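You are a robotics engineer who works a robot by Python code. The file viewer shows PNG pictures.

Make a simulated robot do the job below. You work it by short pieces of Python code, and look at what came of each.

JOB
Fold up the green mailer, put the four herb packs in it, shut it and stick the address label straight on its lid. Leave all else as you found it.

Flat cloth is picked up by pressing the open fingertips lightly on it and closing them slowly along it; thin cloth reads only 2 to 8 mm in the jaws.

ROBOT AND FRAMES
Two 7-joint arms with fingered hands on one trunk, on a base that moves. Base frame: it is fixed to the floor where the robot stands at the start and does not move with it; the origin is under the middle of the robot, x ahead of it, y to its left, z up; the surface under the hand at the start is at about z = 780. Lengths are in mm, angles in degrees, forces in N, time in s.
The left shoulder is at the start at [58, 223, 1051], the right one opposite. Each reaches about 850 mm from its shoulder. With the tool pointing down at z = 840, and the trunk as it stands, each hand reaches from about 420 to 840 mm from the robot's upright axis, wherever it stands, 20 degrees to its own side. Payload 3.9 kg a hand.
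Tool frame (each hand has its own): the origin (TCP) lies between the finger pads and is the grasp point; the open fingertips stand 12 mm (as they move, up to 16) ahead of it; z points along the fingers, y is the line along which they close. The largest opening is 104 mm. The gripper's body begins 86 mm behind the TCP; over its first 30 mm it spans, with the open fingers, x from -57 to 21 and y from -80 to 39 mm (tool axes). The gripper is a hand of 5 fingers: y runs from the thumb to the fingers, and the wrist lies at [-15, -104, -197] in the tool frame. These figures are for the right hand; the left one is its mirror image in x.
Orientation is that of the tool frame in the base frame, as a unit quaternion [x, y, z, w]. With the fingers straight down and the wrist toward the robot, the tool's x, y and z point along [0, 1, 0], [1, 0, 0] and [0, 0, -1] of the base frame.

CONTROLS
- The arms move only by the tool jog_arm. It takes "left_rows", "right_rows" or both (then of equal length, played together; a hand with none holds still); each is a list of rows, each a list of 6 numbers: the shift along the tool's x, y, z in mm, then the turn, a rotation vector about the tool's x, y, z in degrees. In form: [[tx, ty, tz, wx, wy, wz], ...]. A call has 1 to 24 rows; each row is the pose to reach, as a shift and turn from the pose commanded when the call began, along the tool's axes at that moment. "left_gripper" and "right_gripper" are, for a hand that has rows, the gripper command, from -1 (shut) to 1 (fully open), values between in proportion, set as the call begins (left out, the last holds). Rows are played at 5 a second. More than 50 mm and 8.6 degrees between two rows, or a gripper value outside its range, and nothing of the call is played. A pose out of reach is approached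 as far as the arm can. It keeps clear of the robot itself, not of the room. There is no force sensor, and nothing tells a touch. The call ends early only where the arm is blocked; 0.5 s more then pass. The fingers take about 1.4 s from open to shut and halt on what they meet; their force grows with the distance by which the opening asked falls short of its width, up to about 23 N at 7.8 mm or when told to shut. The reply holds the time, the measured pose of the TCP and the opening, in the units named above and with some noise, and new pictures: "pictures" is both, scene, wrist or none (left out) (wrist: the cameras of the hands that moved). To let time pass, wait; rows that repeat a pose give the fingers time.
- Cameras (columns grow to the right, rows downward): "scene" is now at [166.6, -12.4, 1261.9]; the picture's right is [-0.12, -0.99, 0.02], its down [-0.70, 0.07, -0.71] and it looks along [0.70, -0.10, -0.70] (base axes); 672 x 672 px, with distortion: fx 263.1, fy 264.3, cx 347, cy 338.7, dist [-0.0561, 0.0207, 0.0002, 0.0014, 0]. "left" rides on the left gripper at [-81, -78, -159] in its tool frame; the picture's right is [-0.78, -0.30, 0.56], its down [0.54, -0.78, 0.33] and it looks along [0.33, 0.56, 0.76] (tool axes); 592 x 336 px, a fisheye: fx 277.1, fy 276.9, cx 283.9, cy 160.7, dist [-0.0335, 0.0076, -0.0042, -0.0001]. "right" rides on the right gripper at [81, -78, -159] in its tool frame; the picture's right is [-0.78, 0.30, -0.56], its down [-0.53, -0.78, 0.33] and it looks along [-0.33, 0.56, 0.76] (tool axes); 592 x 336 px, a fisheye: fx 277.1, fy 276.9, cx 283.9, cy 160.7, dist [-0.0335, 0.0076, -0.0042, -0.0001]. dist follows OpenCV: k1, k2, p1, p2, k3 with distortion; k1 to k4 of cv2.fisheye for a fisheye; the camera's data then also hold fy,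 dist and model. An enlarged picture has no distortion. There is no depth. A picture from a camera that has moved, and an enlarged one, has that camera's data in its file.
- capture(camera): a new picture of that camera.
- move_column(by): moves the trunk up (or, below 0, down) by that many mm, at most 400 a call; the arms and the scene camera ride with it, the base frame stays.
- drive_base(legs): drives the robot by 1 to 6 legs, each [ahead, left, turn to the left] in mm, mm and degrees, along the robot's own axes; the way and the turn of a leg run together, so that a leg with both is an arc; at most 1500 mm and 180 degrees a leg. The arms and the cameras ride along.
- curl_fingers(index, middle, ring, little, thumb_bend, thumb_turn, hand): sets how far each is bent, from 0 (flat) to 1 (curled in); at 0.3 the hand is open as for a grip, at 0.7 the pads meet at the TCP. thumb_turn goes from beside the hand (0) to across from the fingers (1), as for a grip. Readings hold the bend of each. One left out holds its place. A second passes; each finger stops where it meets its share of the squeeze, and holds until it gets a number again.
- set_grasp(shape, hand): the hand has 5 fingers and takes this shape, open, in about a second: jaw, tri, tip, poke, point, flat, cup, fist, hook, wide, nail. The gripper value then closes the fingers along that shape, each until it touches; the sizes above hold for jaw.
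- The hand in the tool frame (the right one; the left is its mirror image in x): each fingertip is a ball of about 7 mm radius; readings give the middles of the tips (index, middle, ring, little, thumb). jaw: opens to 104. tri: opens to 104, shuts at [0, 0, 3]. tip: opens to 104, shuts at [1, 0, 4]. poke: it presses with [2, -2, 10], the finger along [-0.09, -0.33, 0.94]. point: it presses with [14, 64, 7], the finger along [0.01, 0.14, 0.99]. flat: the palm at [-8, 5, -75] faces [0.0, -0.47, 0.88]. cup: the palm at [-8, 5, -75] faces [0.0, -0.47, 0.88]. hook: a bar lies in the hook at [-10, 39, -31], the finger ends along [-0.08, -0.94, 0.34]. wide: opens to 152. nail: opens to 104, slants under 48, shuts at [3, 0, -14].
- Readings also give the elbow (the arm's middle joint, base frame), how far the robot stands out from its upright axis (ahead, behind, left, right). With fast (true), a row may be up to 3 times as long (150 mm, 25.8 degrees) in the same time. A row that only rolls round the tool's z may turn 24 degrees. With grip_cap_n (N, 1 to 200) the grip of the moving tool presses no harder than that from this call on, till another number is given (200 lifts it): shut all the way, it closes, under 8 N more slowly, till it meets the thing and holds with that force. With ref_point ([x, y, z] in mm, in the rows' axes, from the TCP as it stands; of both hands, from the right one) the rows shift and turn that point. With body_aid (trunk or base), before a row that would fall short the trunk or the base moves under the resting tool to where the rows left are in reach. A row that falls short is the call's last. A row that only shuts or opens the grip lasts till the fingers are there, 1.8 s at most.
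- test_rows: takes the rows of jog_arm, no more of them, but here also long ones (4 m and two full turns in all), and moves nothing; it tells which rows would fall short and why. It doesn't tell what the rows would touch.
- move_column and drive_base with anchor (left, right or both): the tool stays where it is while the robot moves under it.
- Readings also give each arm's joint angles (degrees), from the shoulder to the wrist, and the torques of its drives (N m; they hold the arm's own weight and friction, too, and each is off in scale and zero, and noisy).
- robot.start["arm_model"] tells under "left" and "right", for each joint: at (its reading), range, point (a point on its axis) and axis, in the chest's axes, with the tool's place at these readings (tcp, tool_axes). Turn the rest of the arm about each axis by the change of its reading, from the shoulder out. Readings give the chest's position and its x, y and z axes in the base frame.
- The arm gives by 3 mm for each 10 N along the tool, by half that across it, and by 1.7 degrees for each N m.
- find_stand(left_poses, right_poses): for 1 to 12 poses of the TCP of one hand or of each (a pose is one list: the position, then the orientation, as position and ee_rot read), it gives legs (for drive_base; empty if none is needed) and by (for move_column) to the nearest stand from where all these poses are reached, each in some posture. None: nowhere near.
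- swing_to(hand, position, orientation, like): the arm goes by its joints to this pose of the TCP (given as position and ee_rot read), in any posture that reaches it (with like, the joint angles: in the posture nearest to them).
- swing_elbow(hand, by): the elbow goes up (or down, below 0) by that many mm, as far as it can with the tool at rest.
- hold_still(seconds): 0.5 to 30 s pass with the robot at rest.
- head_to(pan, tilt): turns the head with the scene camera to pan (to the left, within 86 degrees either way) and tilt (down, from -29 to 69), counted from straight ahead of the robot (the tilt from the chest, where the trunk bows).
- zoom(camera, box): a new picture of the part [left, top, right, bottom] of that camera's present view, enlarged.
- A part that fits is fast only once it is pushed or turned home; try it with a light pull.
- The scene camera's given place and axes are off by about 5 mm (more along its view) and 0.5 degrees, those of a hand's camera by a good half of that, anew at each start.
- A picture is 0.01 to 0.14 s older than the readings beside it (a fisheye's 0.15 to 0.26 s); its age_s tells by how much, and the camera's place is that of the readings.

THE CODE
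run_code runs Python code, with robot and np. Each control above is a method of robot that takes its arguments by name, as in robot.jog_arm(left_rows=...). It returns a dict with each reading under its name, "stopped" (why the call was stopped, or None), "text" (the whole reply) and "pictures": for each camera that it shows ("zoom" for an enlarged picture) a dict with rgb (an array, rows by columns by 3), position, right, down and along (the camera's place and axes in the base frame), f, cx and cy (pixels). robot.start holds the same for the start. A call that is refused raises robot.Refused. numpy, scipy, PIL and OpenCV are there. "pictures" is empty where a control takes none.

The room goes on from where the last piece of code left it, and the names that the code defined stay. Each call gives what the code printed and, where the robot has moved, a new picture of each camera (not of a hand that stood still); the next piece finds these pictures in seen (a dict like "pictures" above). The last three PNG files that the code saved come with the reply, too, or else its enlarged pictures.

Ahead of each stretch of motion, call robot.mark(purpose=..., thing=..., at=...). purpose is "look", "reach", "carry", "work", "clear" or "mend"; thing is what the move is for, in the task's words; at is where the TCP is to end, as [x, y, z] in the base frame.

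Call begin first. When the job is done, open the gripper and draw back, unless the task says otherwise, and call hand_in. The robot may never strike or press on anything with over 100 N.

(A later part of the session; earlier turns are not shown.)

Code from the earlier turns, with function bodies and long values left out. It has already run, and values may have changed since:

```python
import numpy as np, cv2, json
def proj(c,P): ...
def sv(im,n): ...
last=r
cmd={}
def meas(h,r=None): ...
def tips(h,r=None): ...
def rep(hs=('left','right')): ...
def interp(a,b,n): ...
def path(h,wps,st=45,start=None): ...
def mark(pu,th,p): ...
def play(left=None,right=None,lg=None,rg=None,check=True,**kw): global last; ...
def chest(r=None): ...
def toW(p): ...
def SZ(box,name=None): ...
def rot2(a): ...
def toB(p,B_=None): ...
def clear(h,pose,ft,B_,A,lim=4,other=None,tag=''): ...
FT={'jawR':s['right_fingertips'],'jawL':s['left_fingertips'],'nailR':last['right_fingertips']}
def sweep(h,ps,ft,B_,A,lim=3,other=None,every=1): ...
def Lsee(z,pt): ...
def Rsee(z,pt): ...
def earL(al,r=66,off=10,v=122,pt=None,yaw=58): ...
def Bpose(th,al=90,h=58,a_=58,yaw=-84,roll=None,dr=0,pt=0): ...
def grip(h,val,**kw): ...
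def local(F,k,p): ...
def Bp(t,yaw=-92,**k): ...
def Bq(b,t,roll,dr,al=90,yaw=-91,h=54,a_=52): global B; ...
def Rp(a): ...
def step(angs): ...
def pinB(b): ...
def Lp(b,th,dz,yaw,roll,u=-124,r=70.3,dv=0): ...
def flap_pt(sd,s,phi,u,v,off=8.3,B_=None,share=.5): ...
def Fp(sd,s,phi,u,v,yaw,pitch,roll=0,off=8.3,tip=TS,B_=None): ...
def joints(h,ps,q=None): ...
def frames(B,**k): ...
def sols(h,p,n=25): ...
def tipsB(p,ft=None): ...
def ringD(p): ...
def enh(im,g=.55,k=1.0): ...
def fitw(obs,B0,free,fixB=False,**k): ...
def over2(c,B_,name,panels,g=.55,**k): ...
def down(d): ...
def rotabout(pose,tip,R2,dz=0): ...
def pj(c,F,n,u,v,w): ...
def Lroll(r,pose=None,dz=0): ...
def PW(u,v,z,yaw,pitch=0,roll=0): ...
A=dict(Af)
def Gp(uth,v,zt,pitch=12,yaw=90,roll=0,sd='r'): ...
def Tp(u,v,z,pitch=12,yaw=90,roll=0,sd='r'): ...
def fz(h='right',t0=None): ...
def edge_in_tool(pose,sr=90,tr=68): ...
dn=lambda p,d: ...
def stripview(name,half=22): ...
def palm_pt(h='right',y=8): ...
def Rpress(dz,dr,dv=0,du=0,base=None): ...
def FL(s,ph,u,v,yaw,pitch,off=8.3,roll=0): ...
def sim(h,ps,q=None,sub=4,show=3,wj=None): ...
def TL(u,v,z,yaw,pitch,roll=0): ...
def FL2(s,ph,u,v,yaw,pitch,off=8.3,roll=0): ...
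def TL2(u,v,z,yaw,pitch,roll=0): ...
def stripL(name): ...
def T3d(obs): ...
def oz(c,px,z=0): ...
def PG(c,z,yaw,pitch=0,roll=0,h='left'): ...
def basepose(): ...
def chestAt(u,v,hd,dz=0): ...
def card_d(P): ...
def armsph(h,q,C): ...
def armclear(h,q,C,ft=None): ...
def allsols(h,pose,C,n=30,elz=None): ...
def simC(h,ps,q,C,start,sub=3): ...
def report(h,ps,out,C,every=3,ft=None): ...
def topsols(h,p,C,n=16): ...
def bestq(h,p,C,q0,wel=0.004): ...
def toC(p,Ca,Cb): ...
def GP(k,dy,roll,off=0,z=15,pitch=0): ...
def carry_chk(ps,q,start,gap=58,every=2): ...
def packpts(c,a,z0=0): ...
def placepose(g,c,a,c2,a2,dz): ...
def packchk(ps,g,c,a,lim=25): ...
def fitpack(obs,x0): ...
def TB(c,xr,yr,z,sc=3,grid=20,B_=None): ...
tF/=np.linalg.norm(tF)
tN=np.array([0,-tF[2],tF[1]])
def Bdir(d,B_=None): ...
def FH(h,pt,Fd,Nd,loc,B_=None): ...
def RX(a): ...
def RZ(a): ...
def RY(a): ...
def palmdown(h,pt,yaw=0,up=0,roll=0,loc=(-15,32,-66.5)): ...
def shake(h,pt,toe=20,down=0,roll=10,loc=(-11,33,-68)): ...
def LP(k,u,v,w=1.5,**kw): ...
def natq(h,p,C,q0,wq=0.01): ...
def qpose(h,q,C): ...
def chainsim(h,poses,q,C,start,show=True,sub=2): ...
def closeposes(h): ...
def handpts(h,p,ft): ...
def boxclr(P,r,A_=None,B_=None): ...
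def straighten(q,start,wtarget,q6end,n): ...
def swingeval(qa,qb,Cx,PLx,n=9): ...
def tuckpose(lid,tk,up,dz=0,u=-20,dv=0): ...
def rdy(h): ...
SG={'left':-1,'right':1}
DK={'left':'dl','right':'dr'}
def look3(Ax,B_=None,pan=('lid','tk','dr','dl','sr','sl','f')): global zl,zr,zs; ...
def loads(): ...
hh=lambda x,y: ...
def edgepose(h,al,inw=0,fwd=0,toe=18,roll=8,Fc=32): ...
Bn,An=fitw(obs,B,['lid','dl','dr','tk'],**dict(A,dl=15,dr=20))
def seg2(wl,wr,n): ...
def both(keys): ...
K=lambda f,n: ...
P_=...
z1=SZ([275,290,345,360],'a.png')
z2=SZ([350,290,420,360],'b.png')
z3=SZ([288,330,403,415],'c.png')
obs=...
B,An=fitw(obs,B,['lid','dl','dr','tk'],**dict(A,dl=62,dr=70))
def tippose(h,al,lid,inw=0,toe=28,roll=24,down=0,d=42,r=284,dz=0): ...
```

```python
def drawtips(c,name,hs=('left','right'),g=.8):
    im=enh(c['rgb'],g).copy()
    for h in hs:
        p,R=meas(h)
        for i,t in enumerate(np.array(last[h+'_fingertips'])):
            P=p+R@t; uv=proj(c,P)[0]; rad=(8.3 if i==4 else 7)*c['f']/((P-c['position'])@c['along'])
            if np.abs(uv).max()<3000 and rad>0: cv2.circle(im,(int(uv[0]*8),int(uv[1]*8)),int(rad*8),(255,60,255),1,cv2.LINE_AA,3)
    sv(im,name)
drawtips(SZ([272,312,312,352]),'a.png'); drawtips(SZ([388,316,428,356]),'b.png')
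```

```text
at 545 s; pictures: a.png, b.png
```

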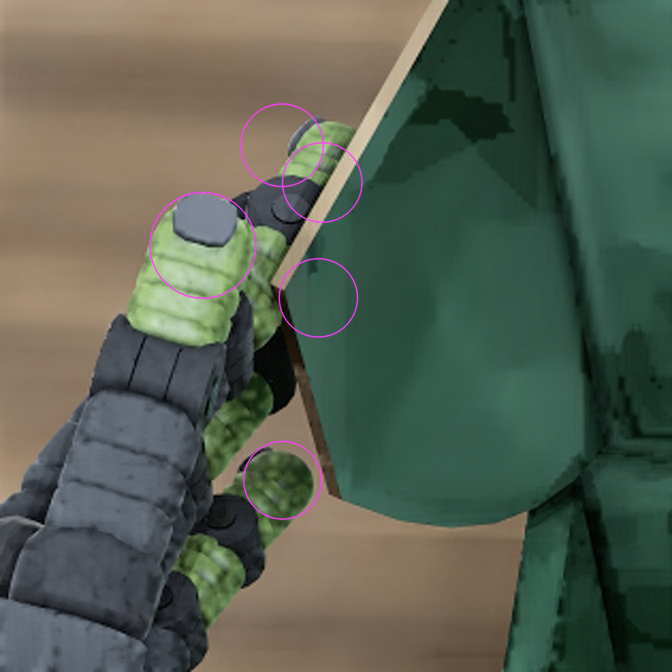

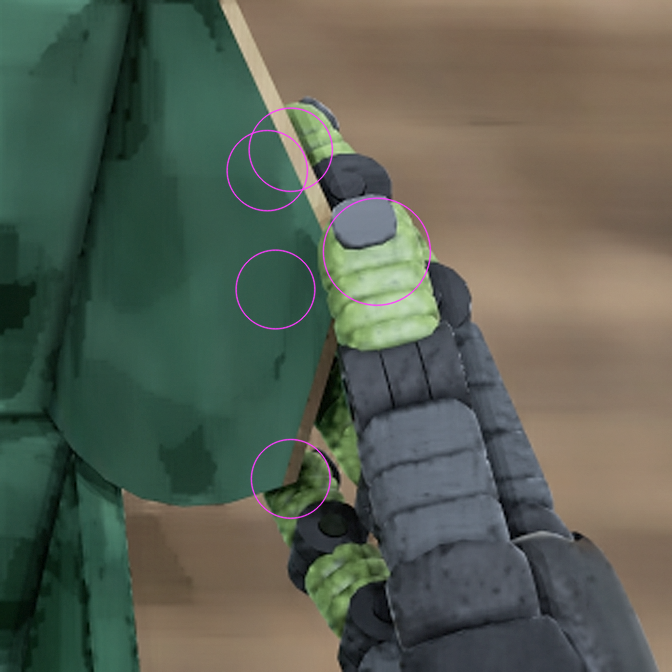

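```python
L0=A['lid']
P_=both([K(lambda h:tippose(h,76,L0,1.5,20,11),2),K(lambda h:tippose(h,85,L0,2,24,17),2),K(lambda h:tippose(h,92,L0,2,28,24),3)])
mark('work','green mailer (dust flaps)',P_['right'][-1][0]); play(left=P_['left'],right=P_['right'],check=False); rep()
z1=SZ([280,290,350,360]); z2=SZ([345,290,415,360]); z3=SZ([288,330,403,415])
Ax=dict(A,dl=92,dr=92)
over2(z1,B,'a.png',['lid','dl','sl','tl'],g=.8,**Ax); over2(z2,B,'b.png',['lid','dr','sr','tr'],g=.8,**Ax); over2(z3,B,'c.png',['f','dr','dl','tr','tl'],g=.8,**Ax)
```

```text
t 547.4 stopped None
left tcp [ -7.8  21.1 160.2] ypr [-27.7  38.1 -65.7] err [0.5 0.8 0.5] gap 0.3 bend [0.0, 0.01, 0.01, 0.0, 0.32, 0.0]
   tips [[-40.0, 106.2, 203.7], [-43.5, 120.6, 183.3], [-54.6, 115.4, 163.7], [-70.8, 96.4, 141.0], [-43.4, 58.1, 227.3]]
   q [3.5, 42.9, -36.7, 104.8, -27.9, 6.8, 129.6] elb [-343.7 -365.   246. ] tq [10.22, 6.41, 3.8, 6.16, -0.07, 1.14, -0.31]
right tcp [171.6  21.7 160.3] ypr [27.4 38.1 66. ] err [-1.   1.1  0.6] gap 95.7 bend [0.0, 0.0, 0.0, 0.0, 0.32, 0.0]
   tips [[205.0, 106.6, 203.4], [207.3, 121.4, 183.7], [218.7, 117.2, 162.2], [234.6, 96.8, 140.3], [208.5, 58.1, 226.8]]
   q [-2.0, 40.6, -32.3, 108.1, -37.8, 2.9, 136.5] elb [ 521.5 -359.6  238. ] tq [5.09, 5.14, 2.49, 5.19, -0.1, 1.09, -0.14]
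at 548 s; pictures: scene, right, left, a.png, b.png, c.png
```

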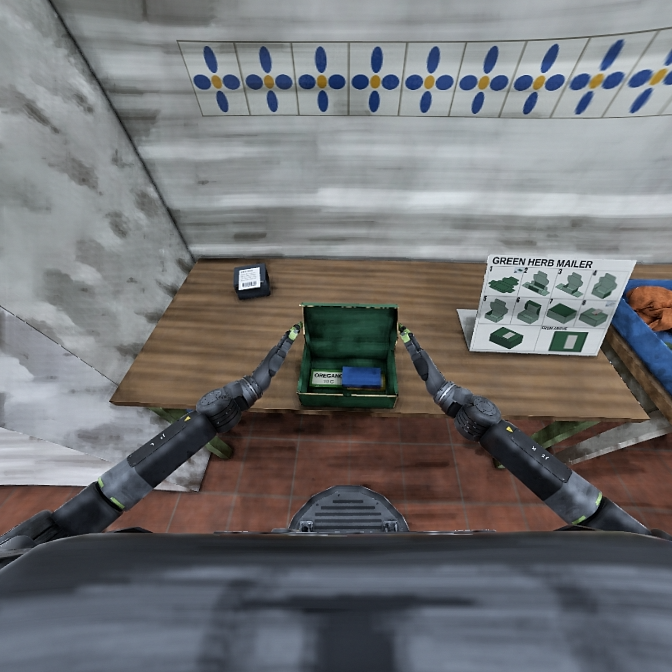

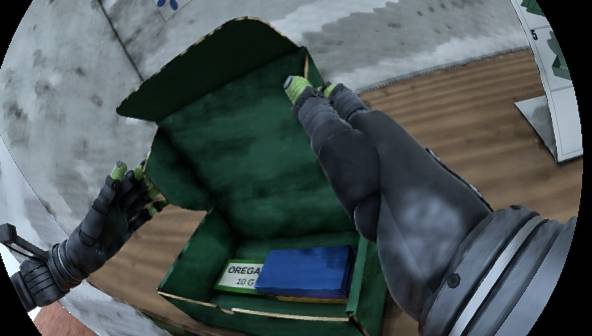

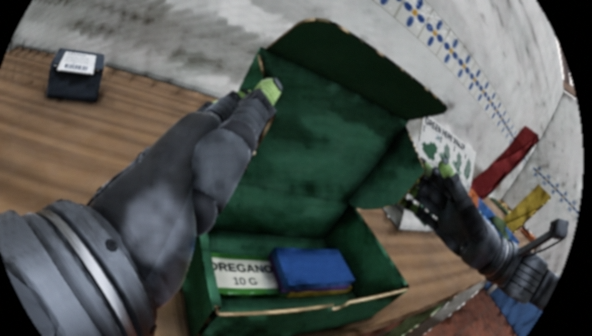

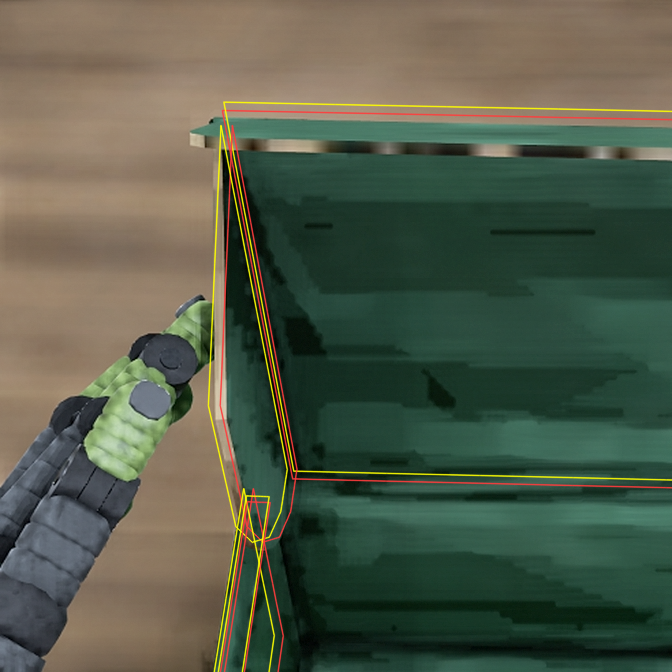

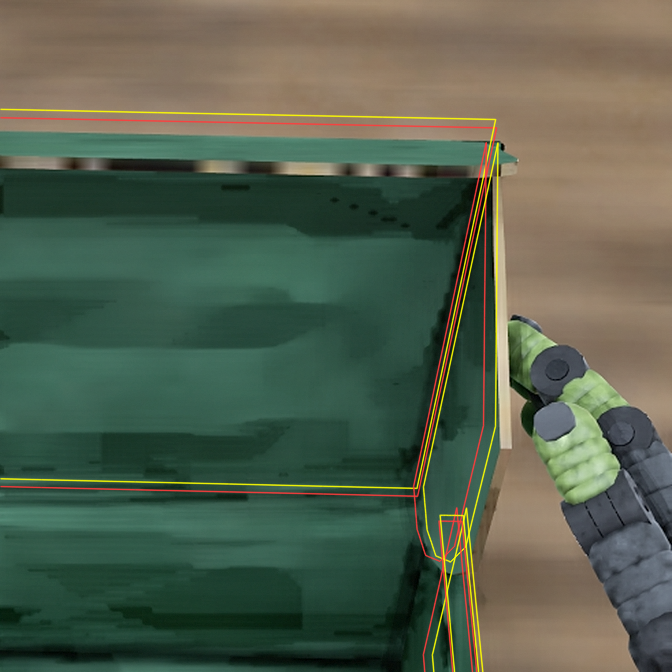

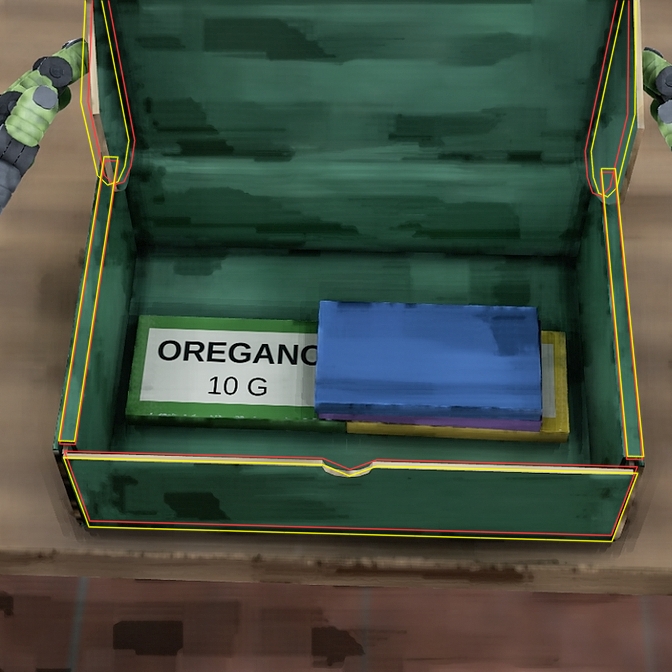

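```python
A.update(lid=9.5,dl=92,dr=90)
HG=LP('lid',0,162)
def closepose(h,dl,rad=1.5,inw=0,toe=28,roll=24,down=0):
    sg=SG[h]; t0=tip0[h]; rel=t0[1:]-HG[1:]; n=np.linalg.norm(rel); rel=rot2(dl)@rel*(n-rad)/n
    return shake(h,[t0[0]-sg*inw,*(HG[1:]+rel)],toe,down,roll,loc=(12,60.5,-78.5))
tip0={h:toB(toW(cmd[h][0]+cmd[h][1]@(np.array([12.*SG[h],0,0])+tF*60.5-tN*78.5)))[0] for h in SG}; print(tip0,HG)
IN={'left':0,'right':1.5}
print(toB(toW(closepose('right',20)[0]+closepose('right',20)[1]@FT['flatR'][0])))
P_=both([K(lambda h:closepose(h,0,0.8,IN[h]),1)]+[K(lambda h,d=d:closepose(h,d,1.5,IN[h],28+d/25,24+d/9),1) for d in (3,6.5,10,14,18,22)])
mark('work','green mailer (lid)',P_['right'][-1][0]); play(left=P_['left'],right=P_['right'],check=False); rep()
z1=SZ([280,310,350,380]); z2=SZ([345,310,415,380]); z3=SZ([288,330,403,415])
Ax=dict(A,lid=31.5)
over2(z1,B,'a.png',['lid','dl','tl'],g=.8,**Ax); over2(z2,B,'b.png',['lid','dr','tr'],g=.8,**Ax); over2(z3,B,'c.png',['f','tk','tr','tl'],g=.8,**Ax)
```

```text
{'left': array([-121. ,   44.3,  202.6]), 'right': array([121. ,  44.3, 202.6])} [ 0.  89.4 81.6]
[[120.8   6.7 179. ]]
t 550.1 stopped None
left tcp [-11.1 -19.6 129.1] ypr [-28.5  37.8 -63.3] err [ 0.1  0.6 -1. ] gap 95.9 bend [0.02, 0.01, 0.01, 0.0, 0.32, 0.0]
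   tips [[-37.9, 64.2, 174.4], [-44.4, 80.4, 155.6], [-55.9, 75.5, 135.9], [-73.3, 57.2, 113.5], [-43.4, 16.9, 198.1]]
   q [-6.0, 41.0, -31.3, 105.5, -29.6, 11.0, 123.2] elb [-331.8 -407.6  240.4] tq [7.43, 7.45, 3.77, 6.16, 0.08, 0.85, -0.19]
right tcp [174.1 -19.2 129.6] ypr [28.8 38.  63.4] err [ 0.1  0.8 -0.5] gap 95.7 bend [0.0, 0.0, 0.0, 0.0, 0.32, 0.0]
   tips [[201.9, 64.8, 175.5], [206.3, 80.9, 156.4], [218.6, 77.4, 135.4], [236.0, 57.9, 113.7], [207.5, 16.7, 198.2]]
   q [-12.1, 36.2, -25.6, 108.5, -45.6, 8.8, 134.4] elb [ 505.4 -405.3  229.6] tq [3.66, 4.88, 2.86, 5.33, 0.02, 0.64, -0.09]
at 550 s; pictures: scene, right, left, a.png, b.png, c.png
```

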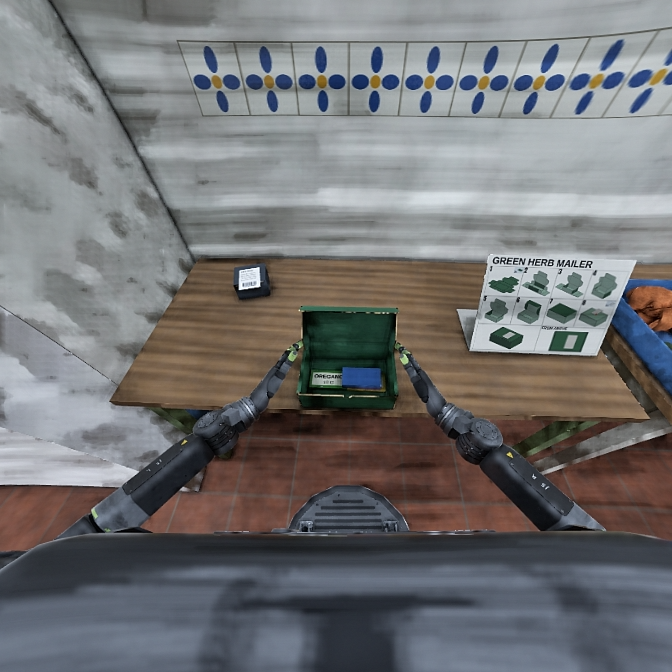

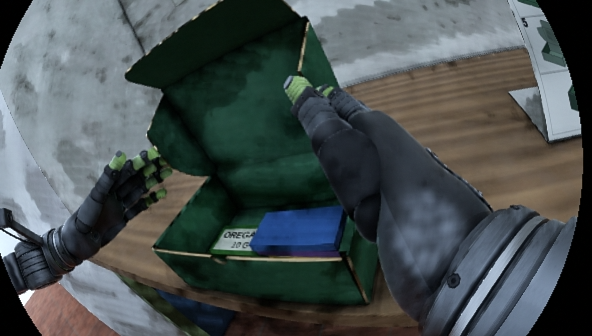

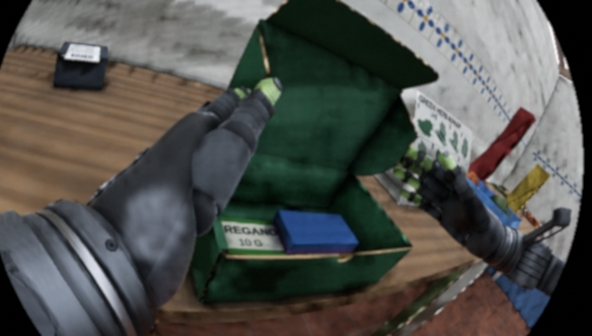

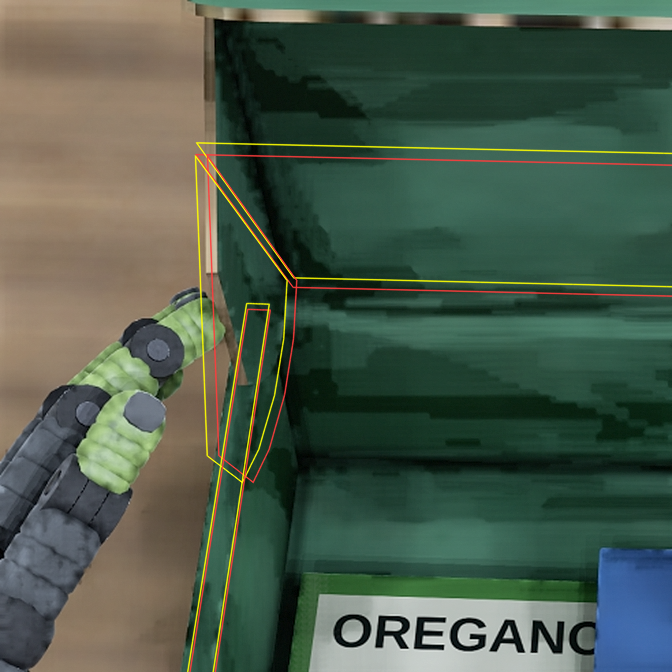

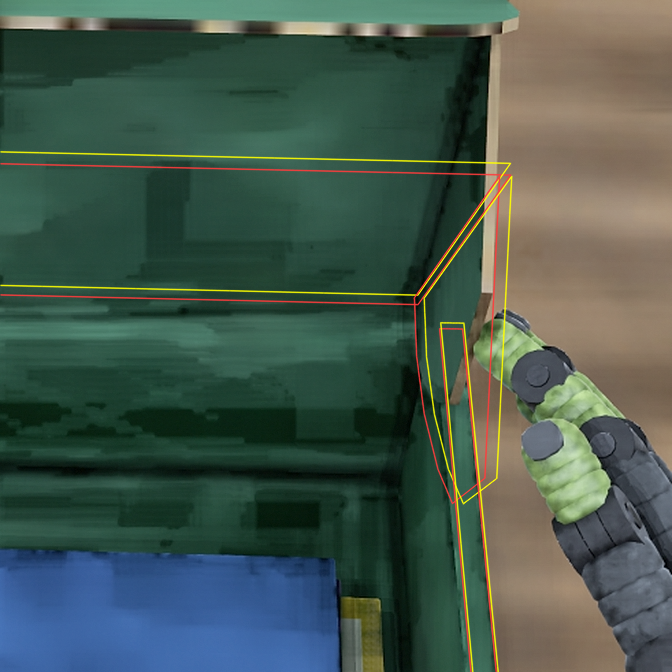

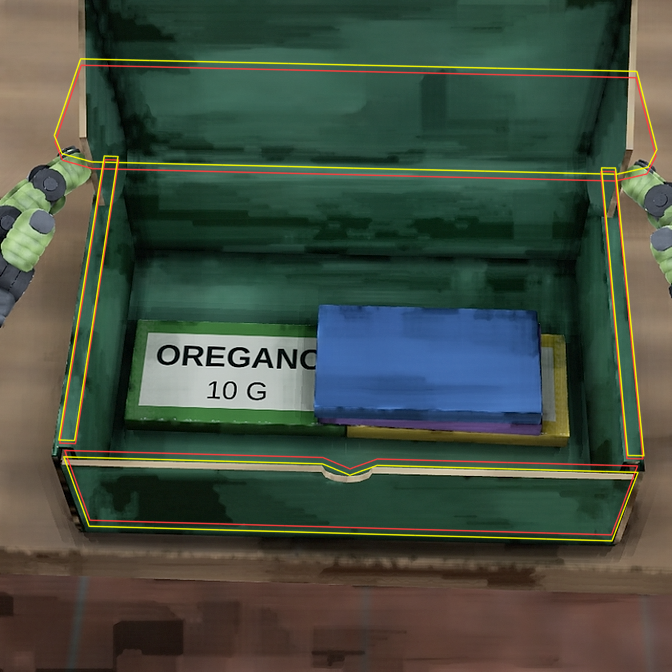

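```python
def clamppose(h,lid,out=0,toe=15,roll=0,down=0,d=3,r=277,rad=0):
    sg=SG[h]; p=LP('lid',0,r-rad,1.5+d,lid=lid); p[0]=sg*(119+7+out)
    return shake(h,p,toe,down,roll,loc=(-11,71.5,-80.7))
A.update(lid=7,dl=45,dr=45); B=B+[0,-1.5,0]
for h in SG:
    ft=FT['flat'+h[0].upper()]
    for al,o in ((45,45),(45,38),(60,22),(75,8),(90,0)): clear(h,clamppose(h,7,o),ft,B,dict(A,**{DK[h]:al}),lim=7,tag=f'{h} a{al} o{o}')
    for lid in (20,35,50,60,65): clear(h,clamppose(h,lid),ft,B,dict(A,lid=lid,**{DK[h]:90}),lim=8,tag=f'{h} lid{lid}')
P_=both([K(lambda h:(cmd[h][0]+Bdir((SG[h]*20,12,4)),cmd[h][1]),2),K(lambda h:clamppose(h,7,52,22,14,d=42,r=274),3),K(lambda h:clamppose(h,7,50),3)])
for h in SG: sweep(h,P_[h][2:],FT['flat'+h[0].upper()],B,A,lim=3); chainsim(h,[clamppose(h,7,50),clamppose(h,7),clamppose(h,35),clamppose(h,62)],np.array(last[h+'_joint angles']),chest(),cmd[h])
```

```text
left a45 o45 ringM-dl:2 littleD-dl:3 middleM-dl:5 middleP-dl:5 littleT-dl:5 littleM-dl:6
left a45 o38 ringM-dl:-5 middleM-dl:-2 middleP-dl:-2 littleD-dl:-2 littleM-dl:-1 littleT-dl:0 ringP-dl:2 ringD-dl:5
left a60 o22 ringM-dl:-4 ringP-dl:-4 middleP-dl:-1 middleM-dl:0 littleM-dl:1 littleD-dl:2 littleT-dl:3 ringD-dl:6
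left a75 o8 ringM-dl:2 ringP-dl:2 littleT-dl:2 middleP-dl:2 littleD-dl:3 middleM-dl:3 ringD-dl:3 littleM-dl:5 middleD-dl:6
left a90 o0 ringT-dl:2 middleT-dl:2 indexT-dl:3 middleD-dl:3 ringD-dl:3 middleT-lid:4 middleM-dl:4 ringM-dl:4 littleT-dl:4
left lid20 ringT-dl:2 middleT-dl:2 indexT-dl:3 middleD-dl:3 ringD-dl:3 middleT-lid:4 middleM-dl:4 ringM-dl:4 littleT-dl:4
left lid35 thumbD-tk:-2 thumbP-tk:-1 ringT-dl:2 middleT-dl:2 indexT-dl:3 middleD-dl:3 ringD-dl:3 middleT-lid:4 middleM-dl:4
left lid50 thumbP-tk:-10 thenar-tk:-6 thumbD-tk:-4 ringT-dl:2 middleT-dl:2 middleD-dl:3 ringD-dl:3 indexT-dl:4 middleT-lid:4
left lid60 thenar-tk:-2 thumbP-tk:0 ringT-dl:2 middleT-dl:2 middleD-dl:3 ringD-dl:3 middleT-lid:4 middleM-dl:4 ringM-dl:4
left lid65 ringT-dl:2 middleT-dl:2 littleT-tl:3 middleD-dl:3 ringD-dl:3 littleD-tl:3 middleT-lid:4 middleM-dl:4 ringM-dl:4
right a45 o45 littleD-dr:1 ringM-dr:2 littleM-dr:3 littleT-dr:3 middleM-dr:4 middleP-dr:4 ringP-dr:7
right a45 o38 ringM-dr:-5 littleD-dr:-4 littleM-dr:-4 middleM-dr:-3 middleP-dr:-3 littleT-dr:-2 ringP-dr:2 ringD-dr:6 indexM-dr:7
right a60 o22 ringM-dr:-3 ringP-dr:-3 littleM-dr:-2 middleP-dr:-1 littleD-dr:-1 middleM-dr:-0 littleT-dr:-0 ringD-dr:6
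right a75 o8 littleT-dr:-1 littleD-dr:0 ringM-dr:2 ringP-dr:2 middleP-dr:2 littleM-dr:2 middleM-dr:3 ringD-dr:4 middleD-dr:5
right a90 o0 middleT-dr:1 littleT-dr:1 middleD-dr:1 ringT-dr:2 indexT-dr:2 middleT-lid:2 ringD-dr:3 middleM-dr:3 ringM-dr:4
right lid20 middleT-dr:1 littleT-dr:1 middleD-dr:1 ringT-dr:2 indexT-dr:2 middleT-lid:2 ringD-dr:3 middleM-dr:3 ringM-dr:4
right lid35 thumbD-tk:-2 thumbP-tk:-1 middleT-dr:1 littleT-dr:1 middleD-dr:1 ringT-dr:2 indexT-dr:2 middleT-lid:2 ringD-dr:3
right lid50 thumbP-tk:-10 thenar-tk:-6 thumbD-tk:-4 middleT-dr:1 littleT-dr:1 middleD-dr:1 ringT-dr:2 middleT-lid:2 ringD-dr:3
right lid60 thenar-tk:-2 thumbP-tk:0 middleT-dr:1 littleT-dr:1 middleD-dr:1 ringT-dr:2 middleT-lid:2 ringD-dr:3 middleM-dr:3
right lid65 middleT-dr:1 littleT-dr:1 middleD-dr:1 ringT-dr:2 middleT-lid:2 littleD-tr:2 littleT-tr:2 ringD-dr:3 middleM-dr:3
0 [-37.  -3. 151.] middleT-dl:-3 ringT-dl:-2 middleD-dl:-1
1 [-42.   2. 167.] middleT-dl:-4 middleD-dl:-3 indexT-dl:1 ringT-dl:2
   [-34.  53. 208.] [-2, 35, -25, 107, -17, 2, 136] el [-310. -390.  219.] mg 36 err 0.0 minq6 2 step 4
   [ 16.  53. 208.] [0, 29, -30, 108, -19, -3, 134] el [-279. -381.  201.] mg 36 err 0.0 minq6 0 step 3
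   [ 16.  -0. 191.] [-12, 27, -25, 112, -22, 1, 131] el [-269. -439.  199.] mg 32 err 0.0 minq6 1 step 6
   [ 16. -39. 154.] [-20, 22, -21, 109, -25, 10, 126] el [-244. -484.  199.] mg 32 err 0.0 minq6 1 step 4
0 [200.  -3. 151.] ringT-dr:-3 middleT-dr:-1 middleD-dr:1
1 [206.   2. 167.] middleT-dr:-5 middleD-dr:-5 ringT-dr:1 indexT-dr:1
   [199.  53. 208.] [-7, 32, -22, 110, -32, 0, 149] el [ 484. -386.  211.] mg 23 err 0.0 minq6 0 step 4
   [149.  53. 208.] [-4, 27, -27, 110, -34, -5, 146] el [ 456. -373.  196.] mg 23 err 0.0 minq6 0 step 3
   [149.  -0. 191.] [-16, 23, -22, 114, -39, 0, 143] el [ 439. -436.  195.] mg 26 err 0.0 minq6 0 step 6
   [149. -39. 154.] [-24, 15, -16, 111, -41, 11, 137] el [ 402. -487.  196.] mg 29 err 0.0 minq6 0 step 6
at 550 s; pictures: none, as the robot has not moved
```

```python
P_=both([K(lambda h:(cmd[h][0]+Bdir((SG[h]*24,12,4)),cmd[h][1]),3),K(lambda h:clamppose(h,7,58,22,14,d=42,r=274),3),K(lambda h:clamppose(h,7,52),3)])
mark('mend','green mailer (lid)',P_['right'][-1][0]); play(left=P_['left'],right=P_['right'],check=False); rep()
z1=SZ([275,285,345,355],'a.png'); z2=SZ([350,285,420,355],'b.png'); z3=SZ([288,330,403,415],'c.png')
```

```text
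t 552.5 stopped None
left tcp [-35.9  53.3 207.2] ypr [112.9 -89.8 -89.9] err [ 0.6  0.4 -0.3] gap 95.9 bend [0.01, 0.01, 0.01, 0.0, 0.32, 0.0]
   tips [[-95.9, 132.1, 218.8], [-95.5, 143.4, 196.2], [-96.1, 133.4, 175.1], [-98.3, 108.8, 152.1], [-101.2, 87.8, 248.2]]
   q [-2.8, 34.9, -25.0, 107.1, -17.7, 2.8, 137.6] elb [-307.1 -390.9  221.8] tq [8.39, 6.75, 4.46, 6.42, -0.03, 0.79, -0.25]
right tcp [199.5  51.9 208.3] ypr [-179.9 -157.4   89.9] err [-1.2 -1.2  0.8] gap 0.2 bend [0.0, 0.0, 0.0, 0.0, 0.32, 0.0]
   tips [[259.5, 132.0, 220.3], [257.5, 143.1, 197.9], [258.6, 134.0, 175.0], [261.0, 108.3, 153.0], [265.1, 86.2, 248.7]]
   q [-7.2, 31.9, -21.4, 109.9, -29.6, 0.4, 145.9] elb [ 486.6 -385.3  213. ] tq [4.36, 4.22, 3.23, 5.31, -0.22, 0.63, -0.19]
at 553 s; pictures: scene, right, left, a.png, b.png, c.png
```

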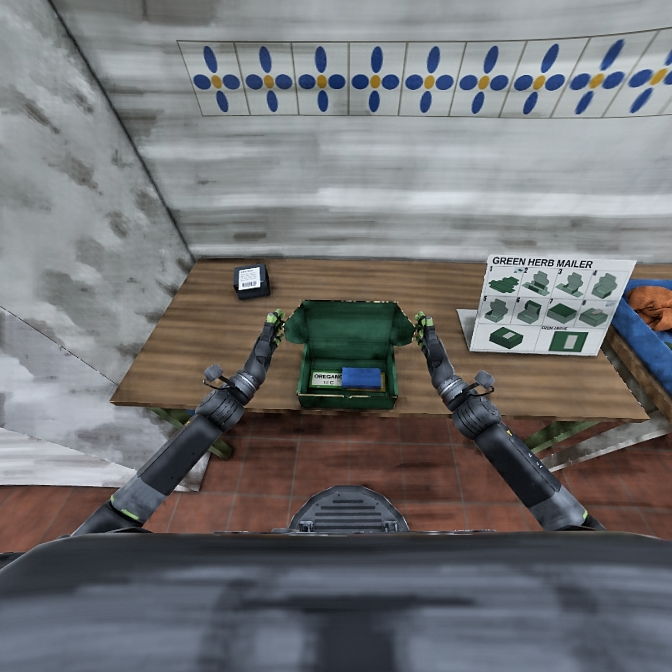

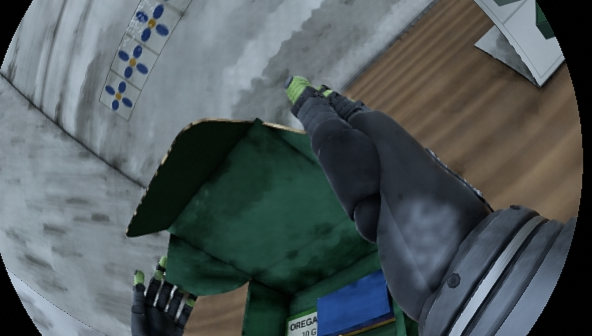

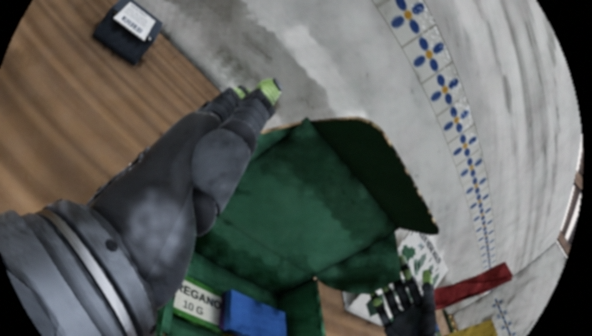

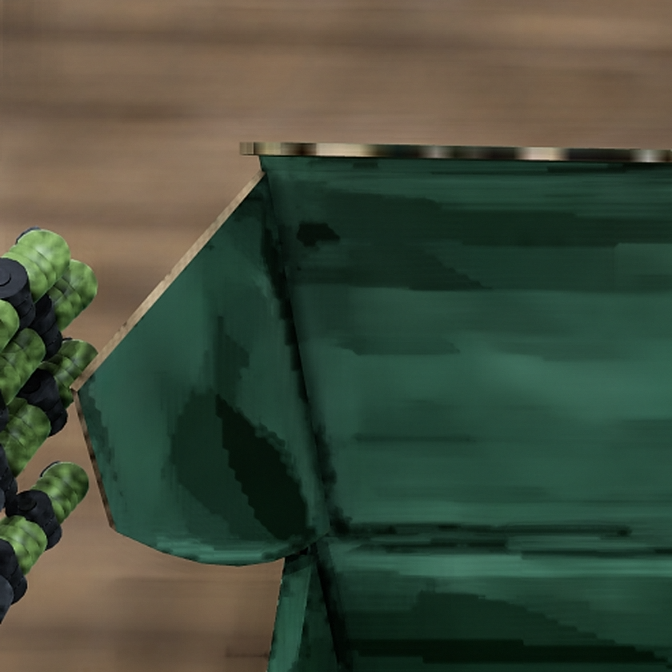

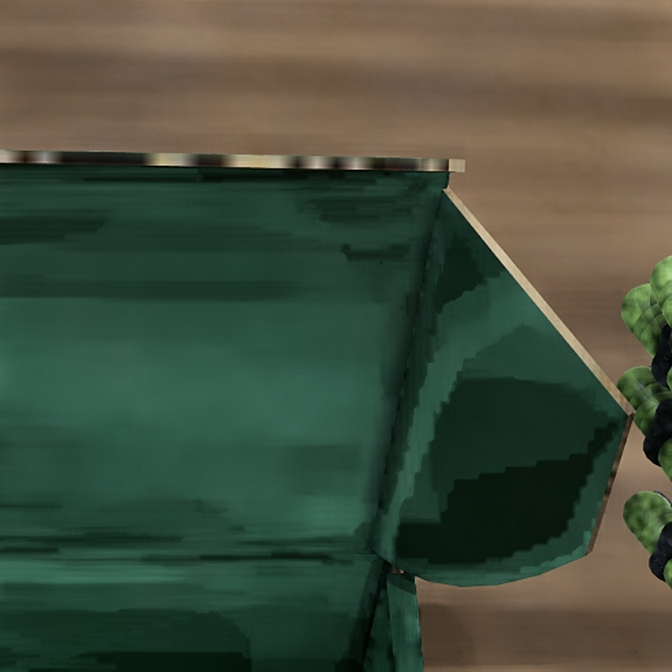

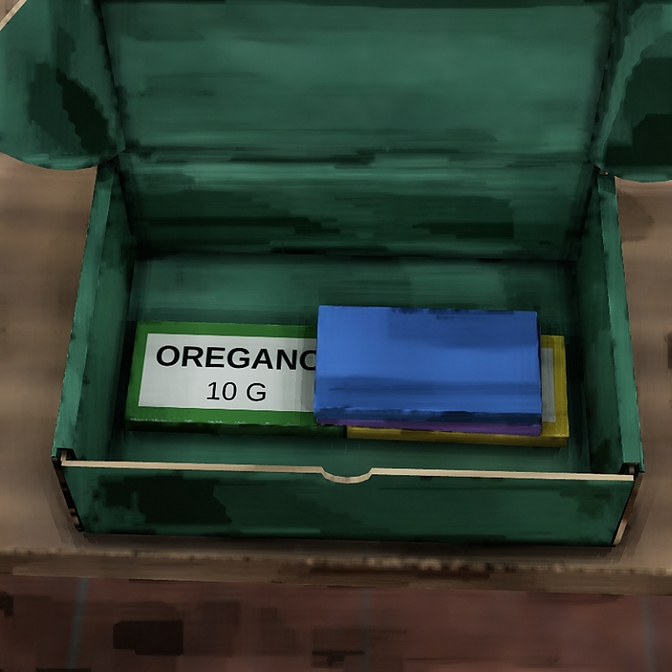

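```python
obs=[(z1,'dl',-188,289,3,(79,393)),(z1,'dl',-188,236,3,(115,529)),(z2,'dr',188,289,3,(627,415)),(z2,'dr',188,236,3,(587,551)),(z3,'f',-126,-162.5,0,(62,465)),(z3,'f',126,-162.5,0,(633,480)),(z3,'f',-126,-81.5,0,(85,532)),(z3,'f',126,-81.5,0,(612,545)),(z1,'lid',-116,316,3,(265,176)),(z2,'lid',116,316,3,(443,191)),(z1,'tk',-110,388,1.5,(245,148)),(z2,'tk',110,388,1.5,(460,165))]
B,An=fitw(obs,B,['lid','dl','dr','tk'],**A); A.update(An); L0=A['lid']
print(LP('lid',0,277),LP('lid',0,162))
P_=both([K(lambda h:clamppose(h,L0,43),1),K(lambda h:clamppose(h,L0,20),3),K(lambda h:clamppose(h,L0,4),3),K(lambda h:clamppose(h,L0,-4),3)])
mark('work','green mailer (dust flaps)',P_['right'][-1][0]); play(left=P_['left'],right=P_['right'],check=False); rep(); print(loads())
z1=SZ([280,290,350,360]); z2=SZ([345,290,415,360]); z3=SZ([288,330,403,415])
Ax=dict(A,dl=90,dr=90)
over2(z1,B,'a.png',['lid','dl','tl'],g=.8,**Ax); over2(z2,B,'b.png',['lid','dr','tr'],g=.8,**Ax); over2(z3,B,'c.png',['f','tr','tl'],g=.8,**Ax)
```

```text
B [81.2 57.8  0.2] {'lid': 5.4, 'dl': 49.4, 'dr': 48.2, 'tk': 45.6} res mm [0.7 1.9 0.9 1.7 0.8 1.4 0.7 0.9 1.2 1.  1.2 0.8]
[  0.   89.8 196.6] [ 0.  89.4 81.6]
t 555.0 stopped None
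left tcp [ 17.8  54.8 206.3] ypr [  4.7  18.9 -89.8] err [-0.9  0.5 -1.3] gap 0.0 bend [0.0, 0.0, 0.0, 0.01, 0.32, 0.0]
   tips [[-45.0, 133.6, 218.7], [-44.2, 144.7, 196.4], [-44.7, 134.4, 173.9], [-45.2, 108.4, 151.6], [-47.6, 88.6, 247.6]]
   q [-0.9, 27.9, -29.2, 107.7, -19.7, -3.1, 133.1] elb [-276.5 -379.6  199.1] tq [8.47, 1.8, 1.85, 6.94, -0.09, 1.54, -0.24]
right tcp [144.5  56.3 209.1] ypr [44.6 68.  89.9] err [0.8 1.5 1.5] gap 0.2 bend [0.0, 0.0, 0.0, 0.01, 0.32, 0.0]
   tips [[205.7, 135.4, 221.3], [205.2, 147.3, 198.9], [206.8, 136.6, 176.7], [206.8, 110.1, 153.8], [210.6, 89.4, 249.7]]
   q [-4.0, 25.4, -27.2, 109.8, -31.1, -5.8, 141.3] elb [ 450.2 -375.3  194.4] tq [5.49, 1.28, 0.37, 6.42, -0.18, 1.52, -0.21]
[(np.float64(3.9), [-0.9, 0.5, -1.3]), (np.float64(4.6), [0.8, 1.5, 1.5])]
at 555 s; pictures: scene, right, left, a.png, b.png, c.png
```

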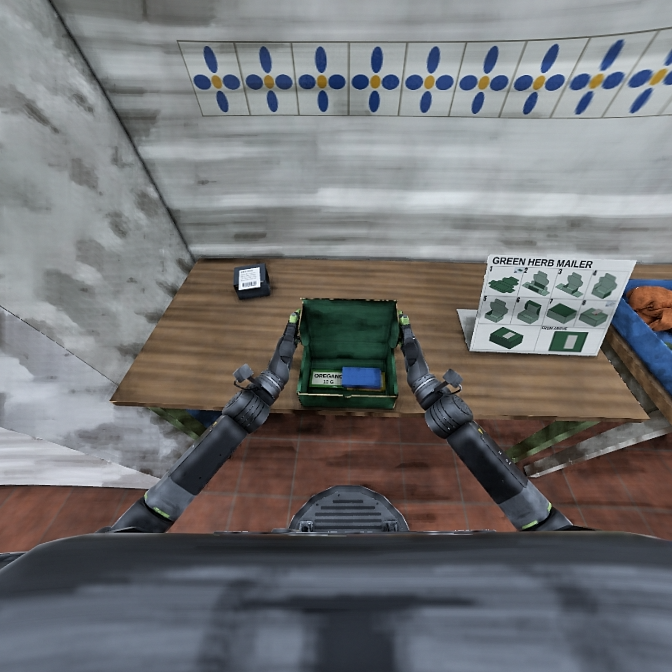

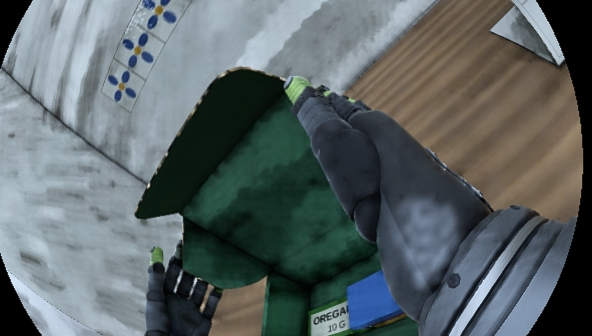

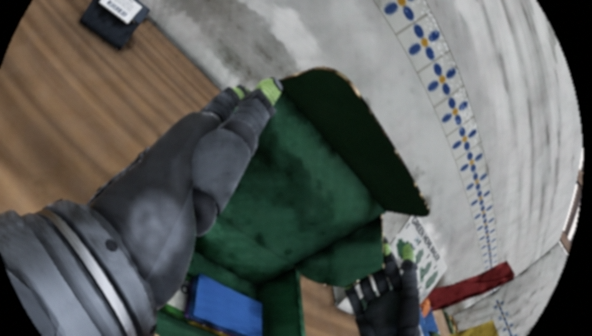

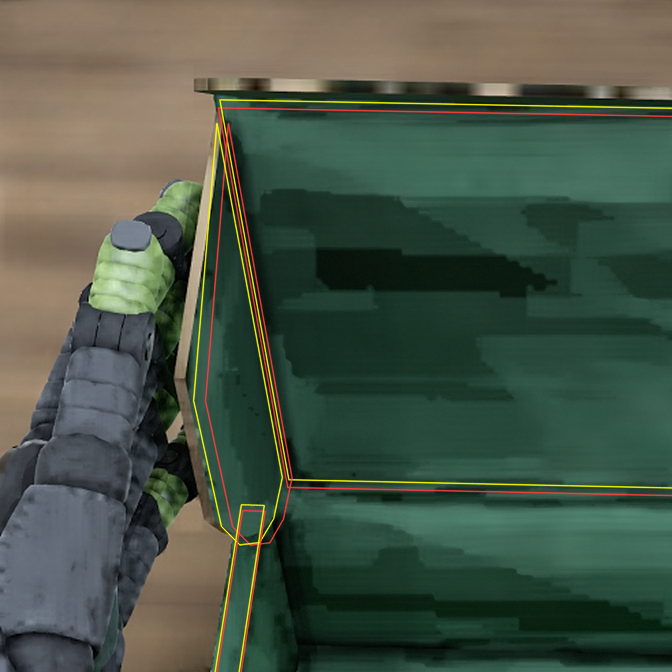

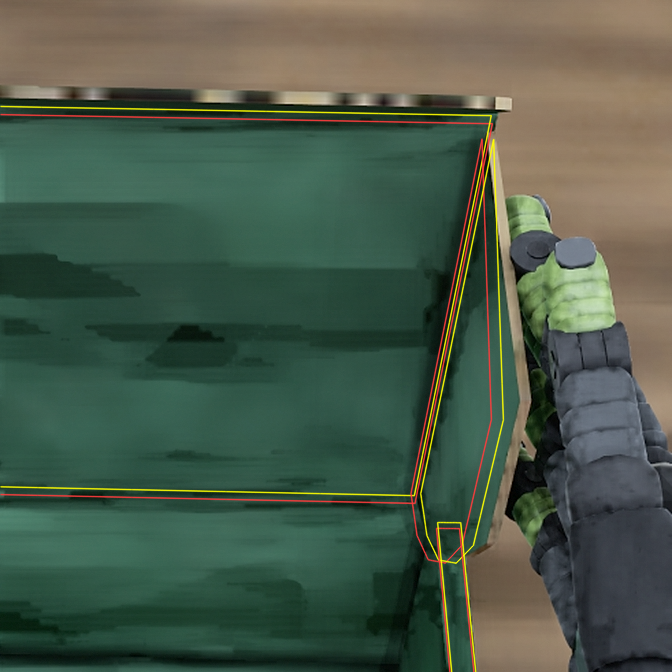

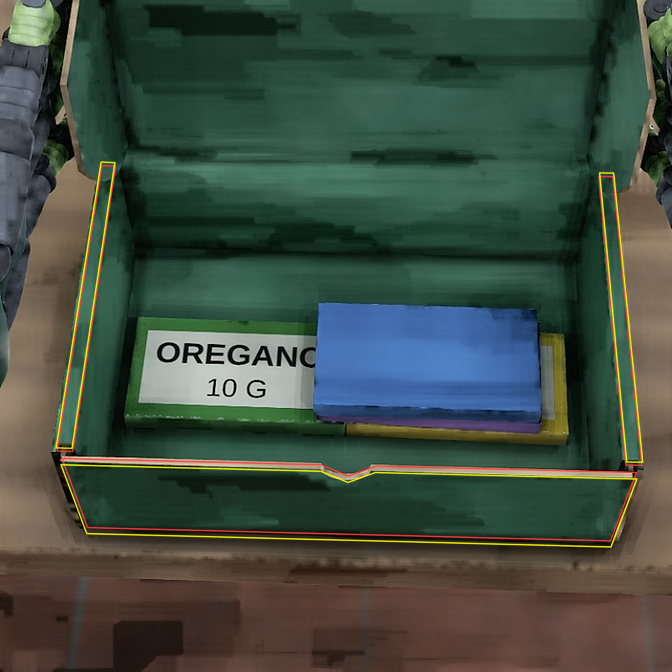

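```python
P_=both([K(lambda h:clamppose(h,L0,-9,12),3)])
mark('work','green mailer (dust flaps)',P_['right'][-1][0]); play(left=P_['left'],right=P_['right'],check=False); rep(); print(loads())
z1=SZ([280,290,350,360]); z2=SZ([345,290,415,360])
Ax=dict(A,dl=90,dr=90,lid=3)
over2(z1,B,'a.png',['lid','dl','tl'],g=.8,**Ax); over2(z2,B,'b.png',['lid','dr','tr'],g=.8,**Ax)
```

```text
t 556.2 stopped None
left tcp [ 26.3  58.4 206.1] ypr [ -1.7  28.7 -89.7] err [-2.   0.8 -1.5] gap 0.0 bend [0.0, 0.0, 0.0, 0.0, 0.32, 0.0]
   tips [[-40.0, 133.3, 218.4], [-41.1, 144.3, 196.3], [-41.0, 134.0, 173.8], [-40.7, 110.2, 150.8], [-41.0, 88.1, 247.5]]
   q [-2.6, 22.9, -27.5, 108.3, -22.1, -6.2, 130.8] elb [-247.7 -388.7  188.6] tq [9.18, 0.12, -0.14, 7.49, 0.03, 1.78, -0.26]
right tcp [136.7  59.7 208.6] ypr [ 9.2 36.1 89.7] err [2.6 1.6 1. ] gap 0.2 bend [0.0, 0.0, 0.0, 0.0, 0.32, 0.0]
   tips [[205.5, 135.1, 221.2], [204.7, 146.1, 198.2], [205.2, 135.6, 175.9], [204.2, 111.2, 154.3], [204.5, 88.7, 249.5]]
   q [-5.2, 20.5, -26.2, 109.9, -33.7, -8.6, 139.0] elb [ 423.2 -382.   185.3] tq [5.11, -0.45, -0.9, 6.52, -0.14, 2.0, -0.11]
[(np.float64(4.8), [-2.0, 0.8, -1.5]), (np.float64(6.6), [2.6, 1.6, 1.0])]
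at 556 s; pictures: scene, right, left, a.png, b.png
```

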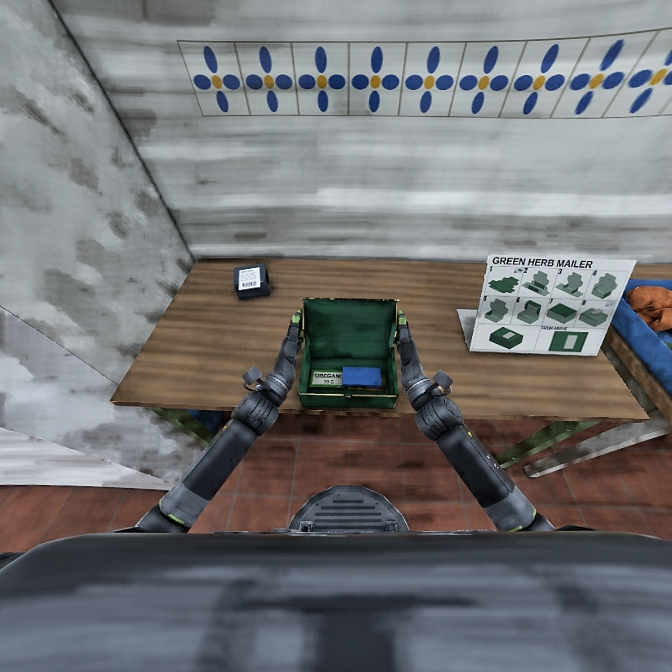

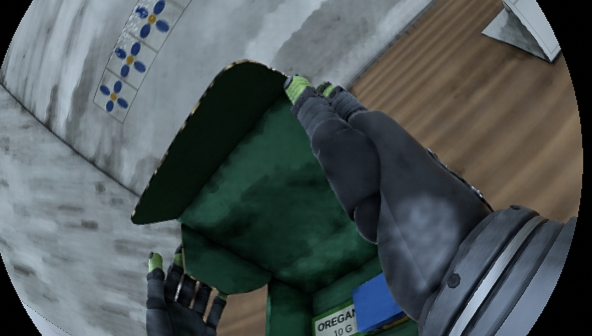

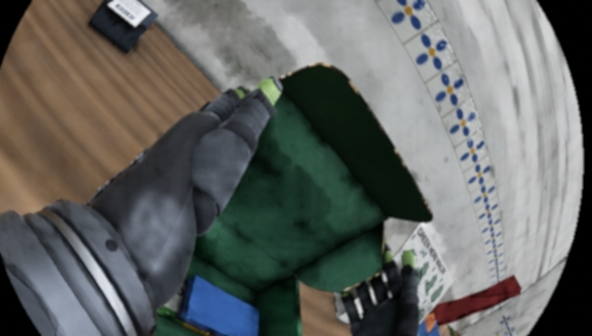

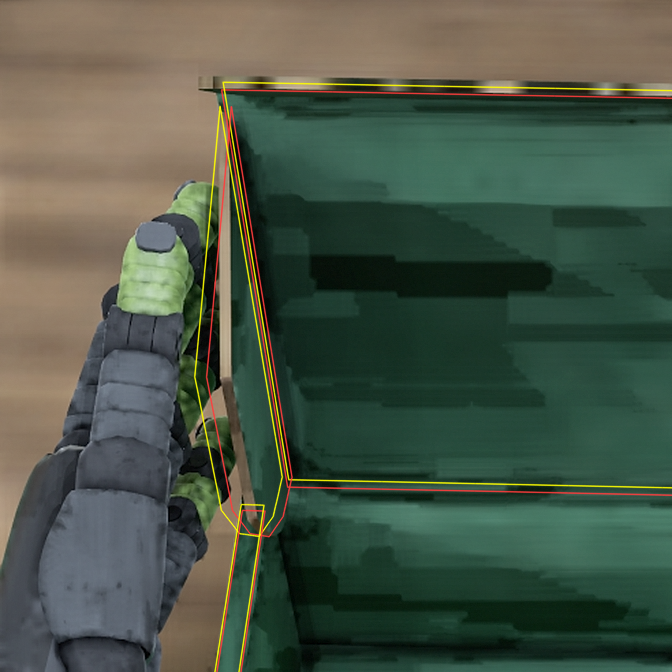

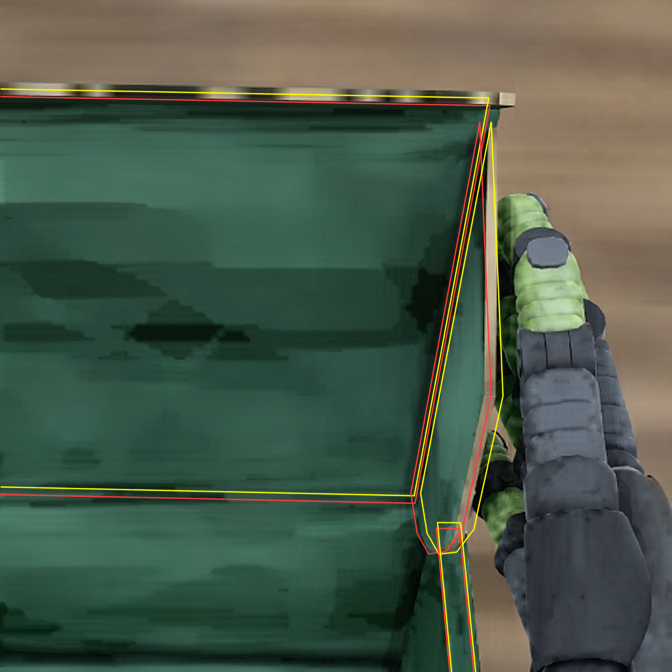

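```python
P_=both([K(lambda h,d=d:clamppose(h,L0+d,-10,12+max(0,d-12)*0.4,rad=min(1.5,0.5+d/5)),1) for d in (2.5,5.5,9,13,17,22,27)])
mark('work','green mailer (lid)',P_['right'][-1][0]); play(left=P_['left'],right=P_['right'],check=False); rep(); print(loads())
z1=SZ([280,310,350,380]); z2=SZ([345,310,415,380]); z3=SZ([288,330,403,415])
Ax=dict(A,dl=90,dr=90,lid=30)
over2(z1,B,'a.png',['lid','dl','tl'],g=.8,**Ax); over2(z2,B,'b.png',['lid','dr','tr'],g=.8,**Ax); over2(z3,B,'c.png',['f','tk','tr','tl'],g=.8,**Ax)
```

```text
t 558.4 stopped None
left tcp [ 18.8  -0.9 191.2] ypr [-59.9  81.2 -89.6] err [-1.3 -1.  -1.4] gap 95.8 bend [0.01, 0.0, 0.01, 0.0, 0.32, 0.0]
   tips [[-37.0, 80.4, 203.3], [-37.8, 90.8, 182.5], [-36.8, 80.9, 158.9], [-43.9, 56.4, 136.5], [-45.3, 35.2, 232.7]]
   q [-10.7, 28.4, -26.1, 111.9, -20.5, 1.8, 130.0] elb [-275.2 -427.9  201.2] tq [4.32, 1.96, 0.07, 6.85, 0.0, 1.49, -0.17]
right tcp [144.4   1.3 194.4] ypr [58.4 79.3 89.3] err [1.7 0.7 1.8] gap 0.2 bend [0.0, 0.0, 0.0, 0.0, 0.32, 0.0]
   tips [[201.8, 83.8, 208.1], [201.8, 94.2, 185.5], [199.5, 83.3, 162.5], [205.6, 60.4, 140.7], [208.8, 36.8, 235.7]]
   q [-14.0, 24.5, -23.7, 113.7, -32.6, 0.1, 137.8] elb [ 447.7 -423.3  195.9] tq [1.73, 1.91, -2.13, 5.25, -0.09, 1.73, 0.0]
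[(np.float64(3.6), [-1.3, -1.0, -1.4]), (np.float64(5.4), [1.7, 0.7, 1.8])]
at 558 s; pictures: scene, right, left, a.png, b.png, c.png
```

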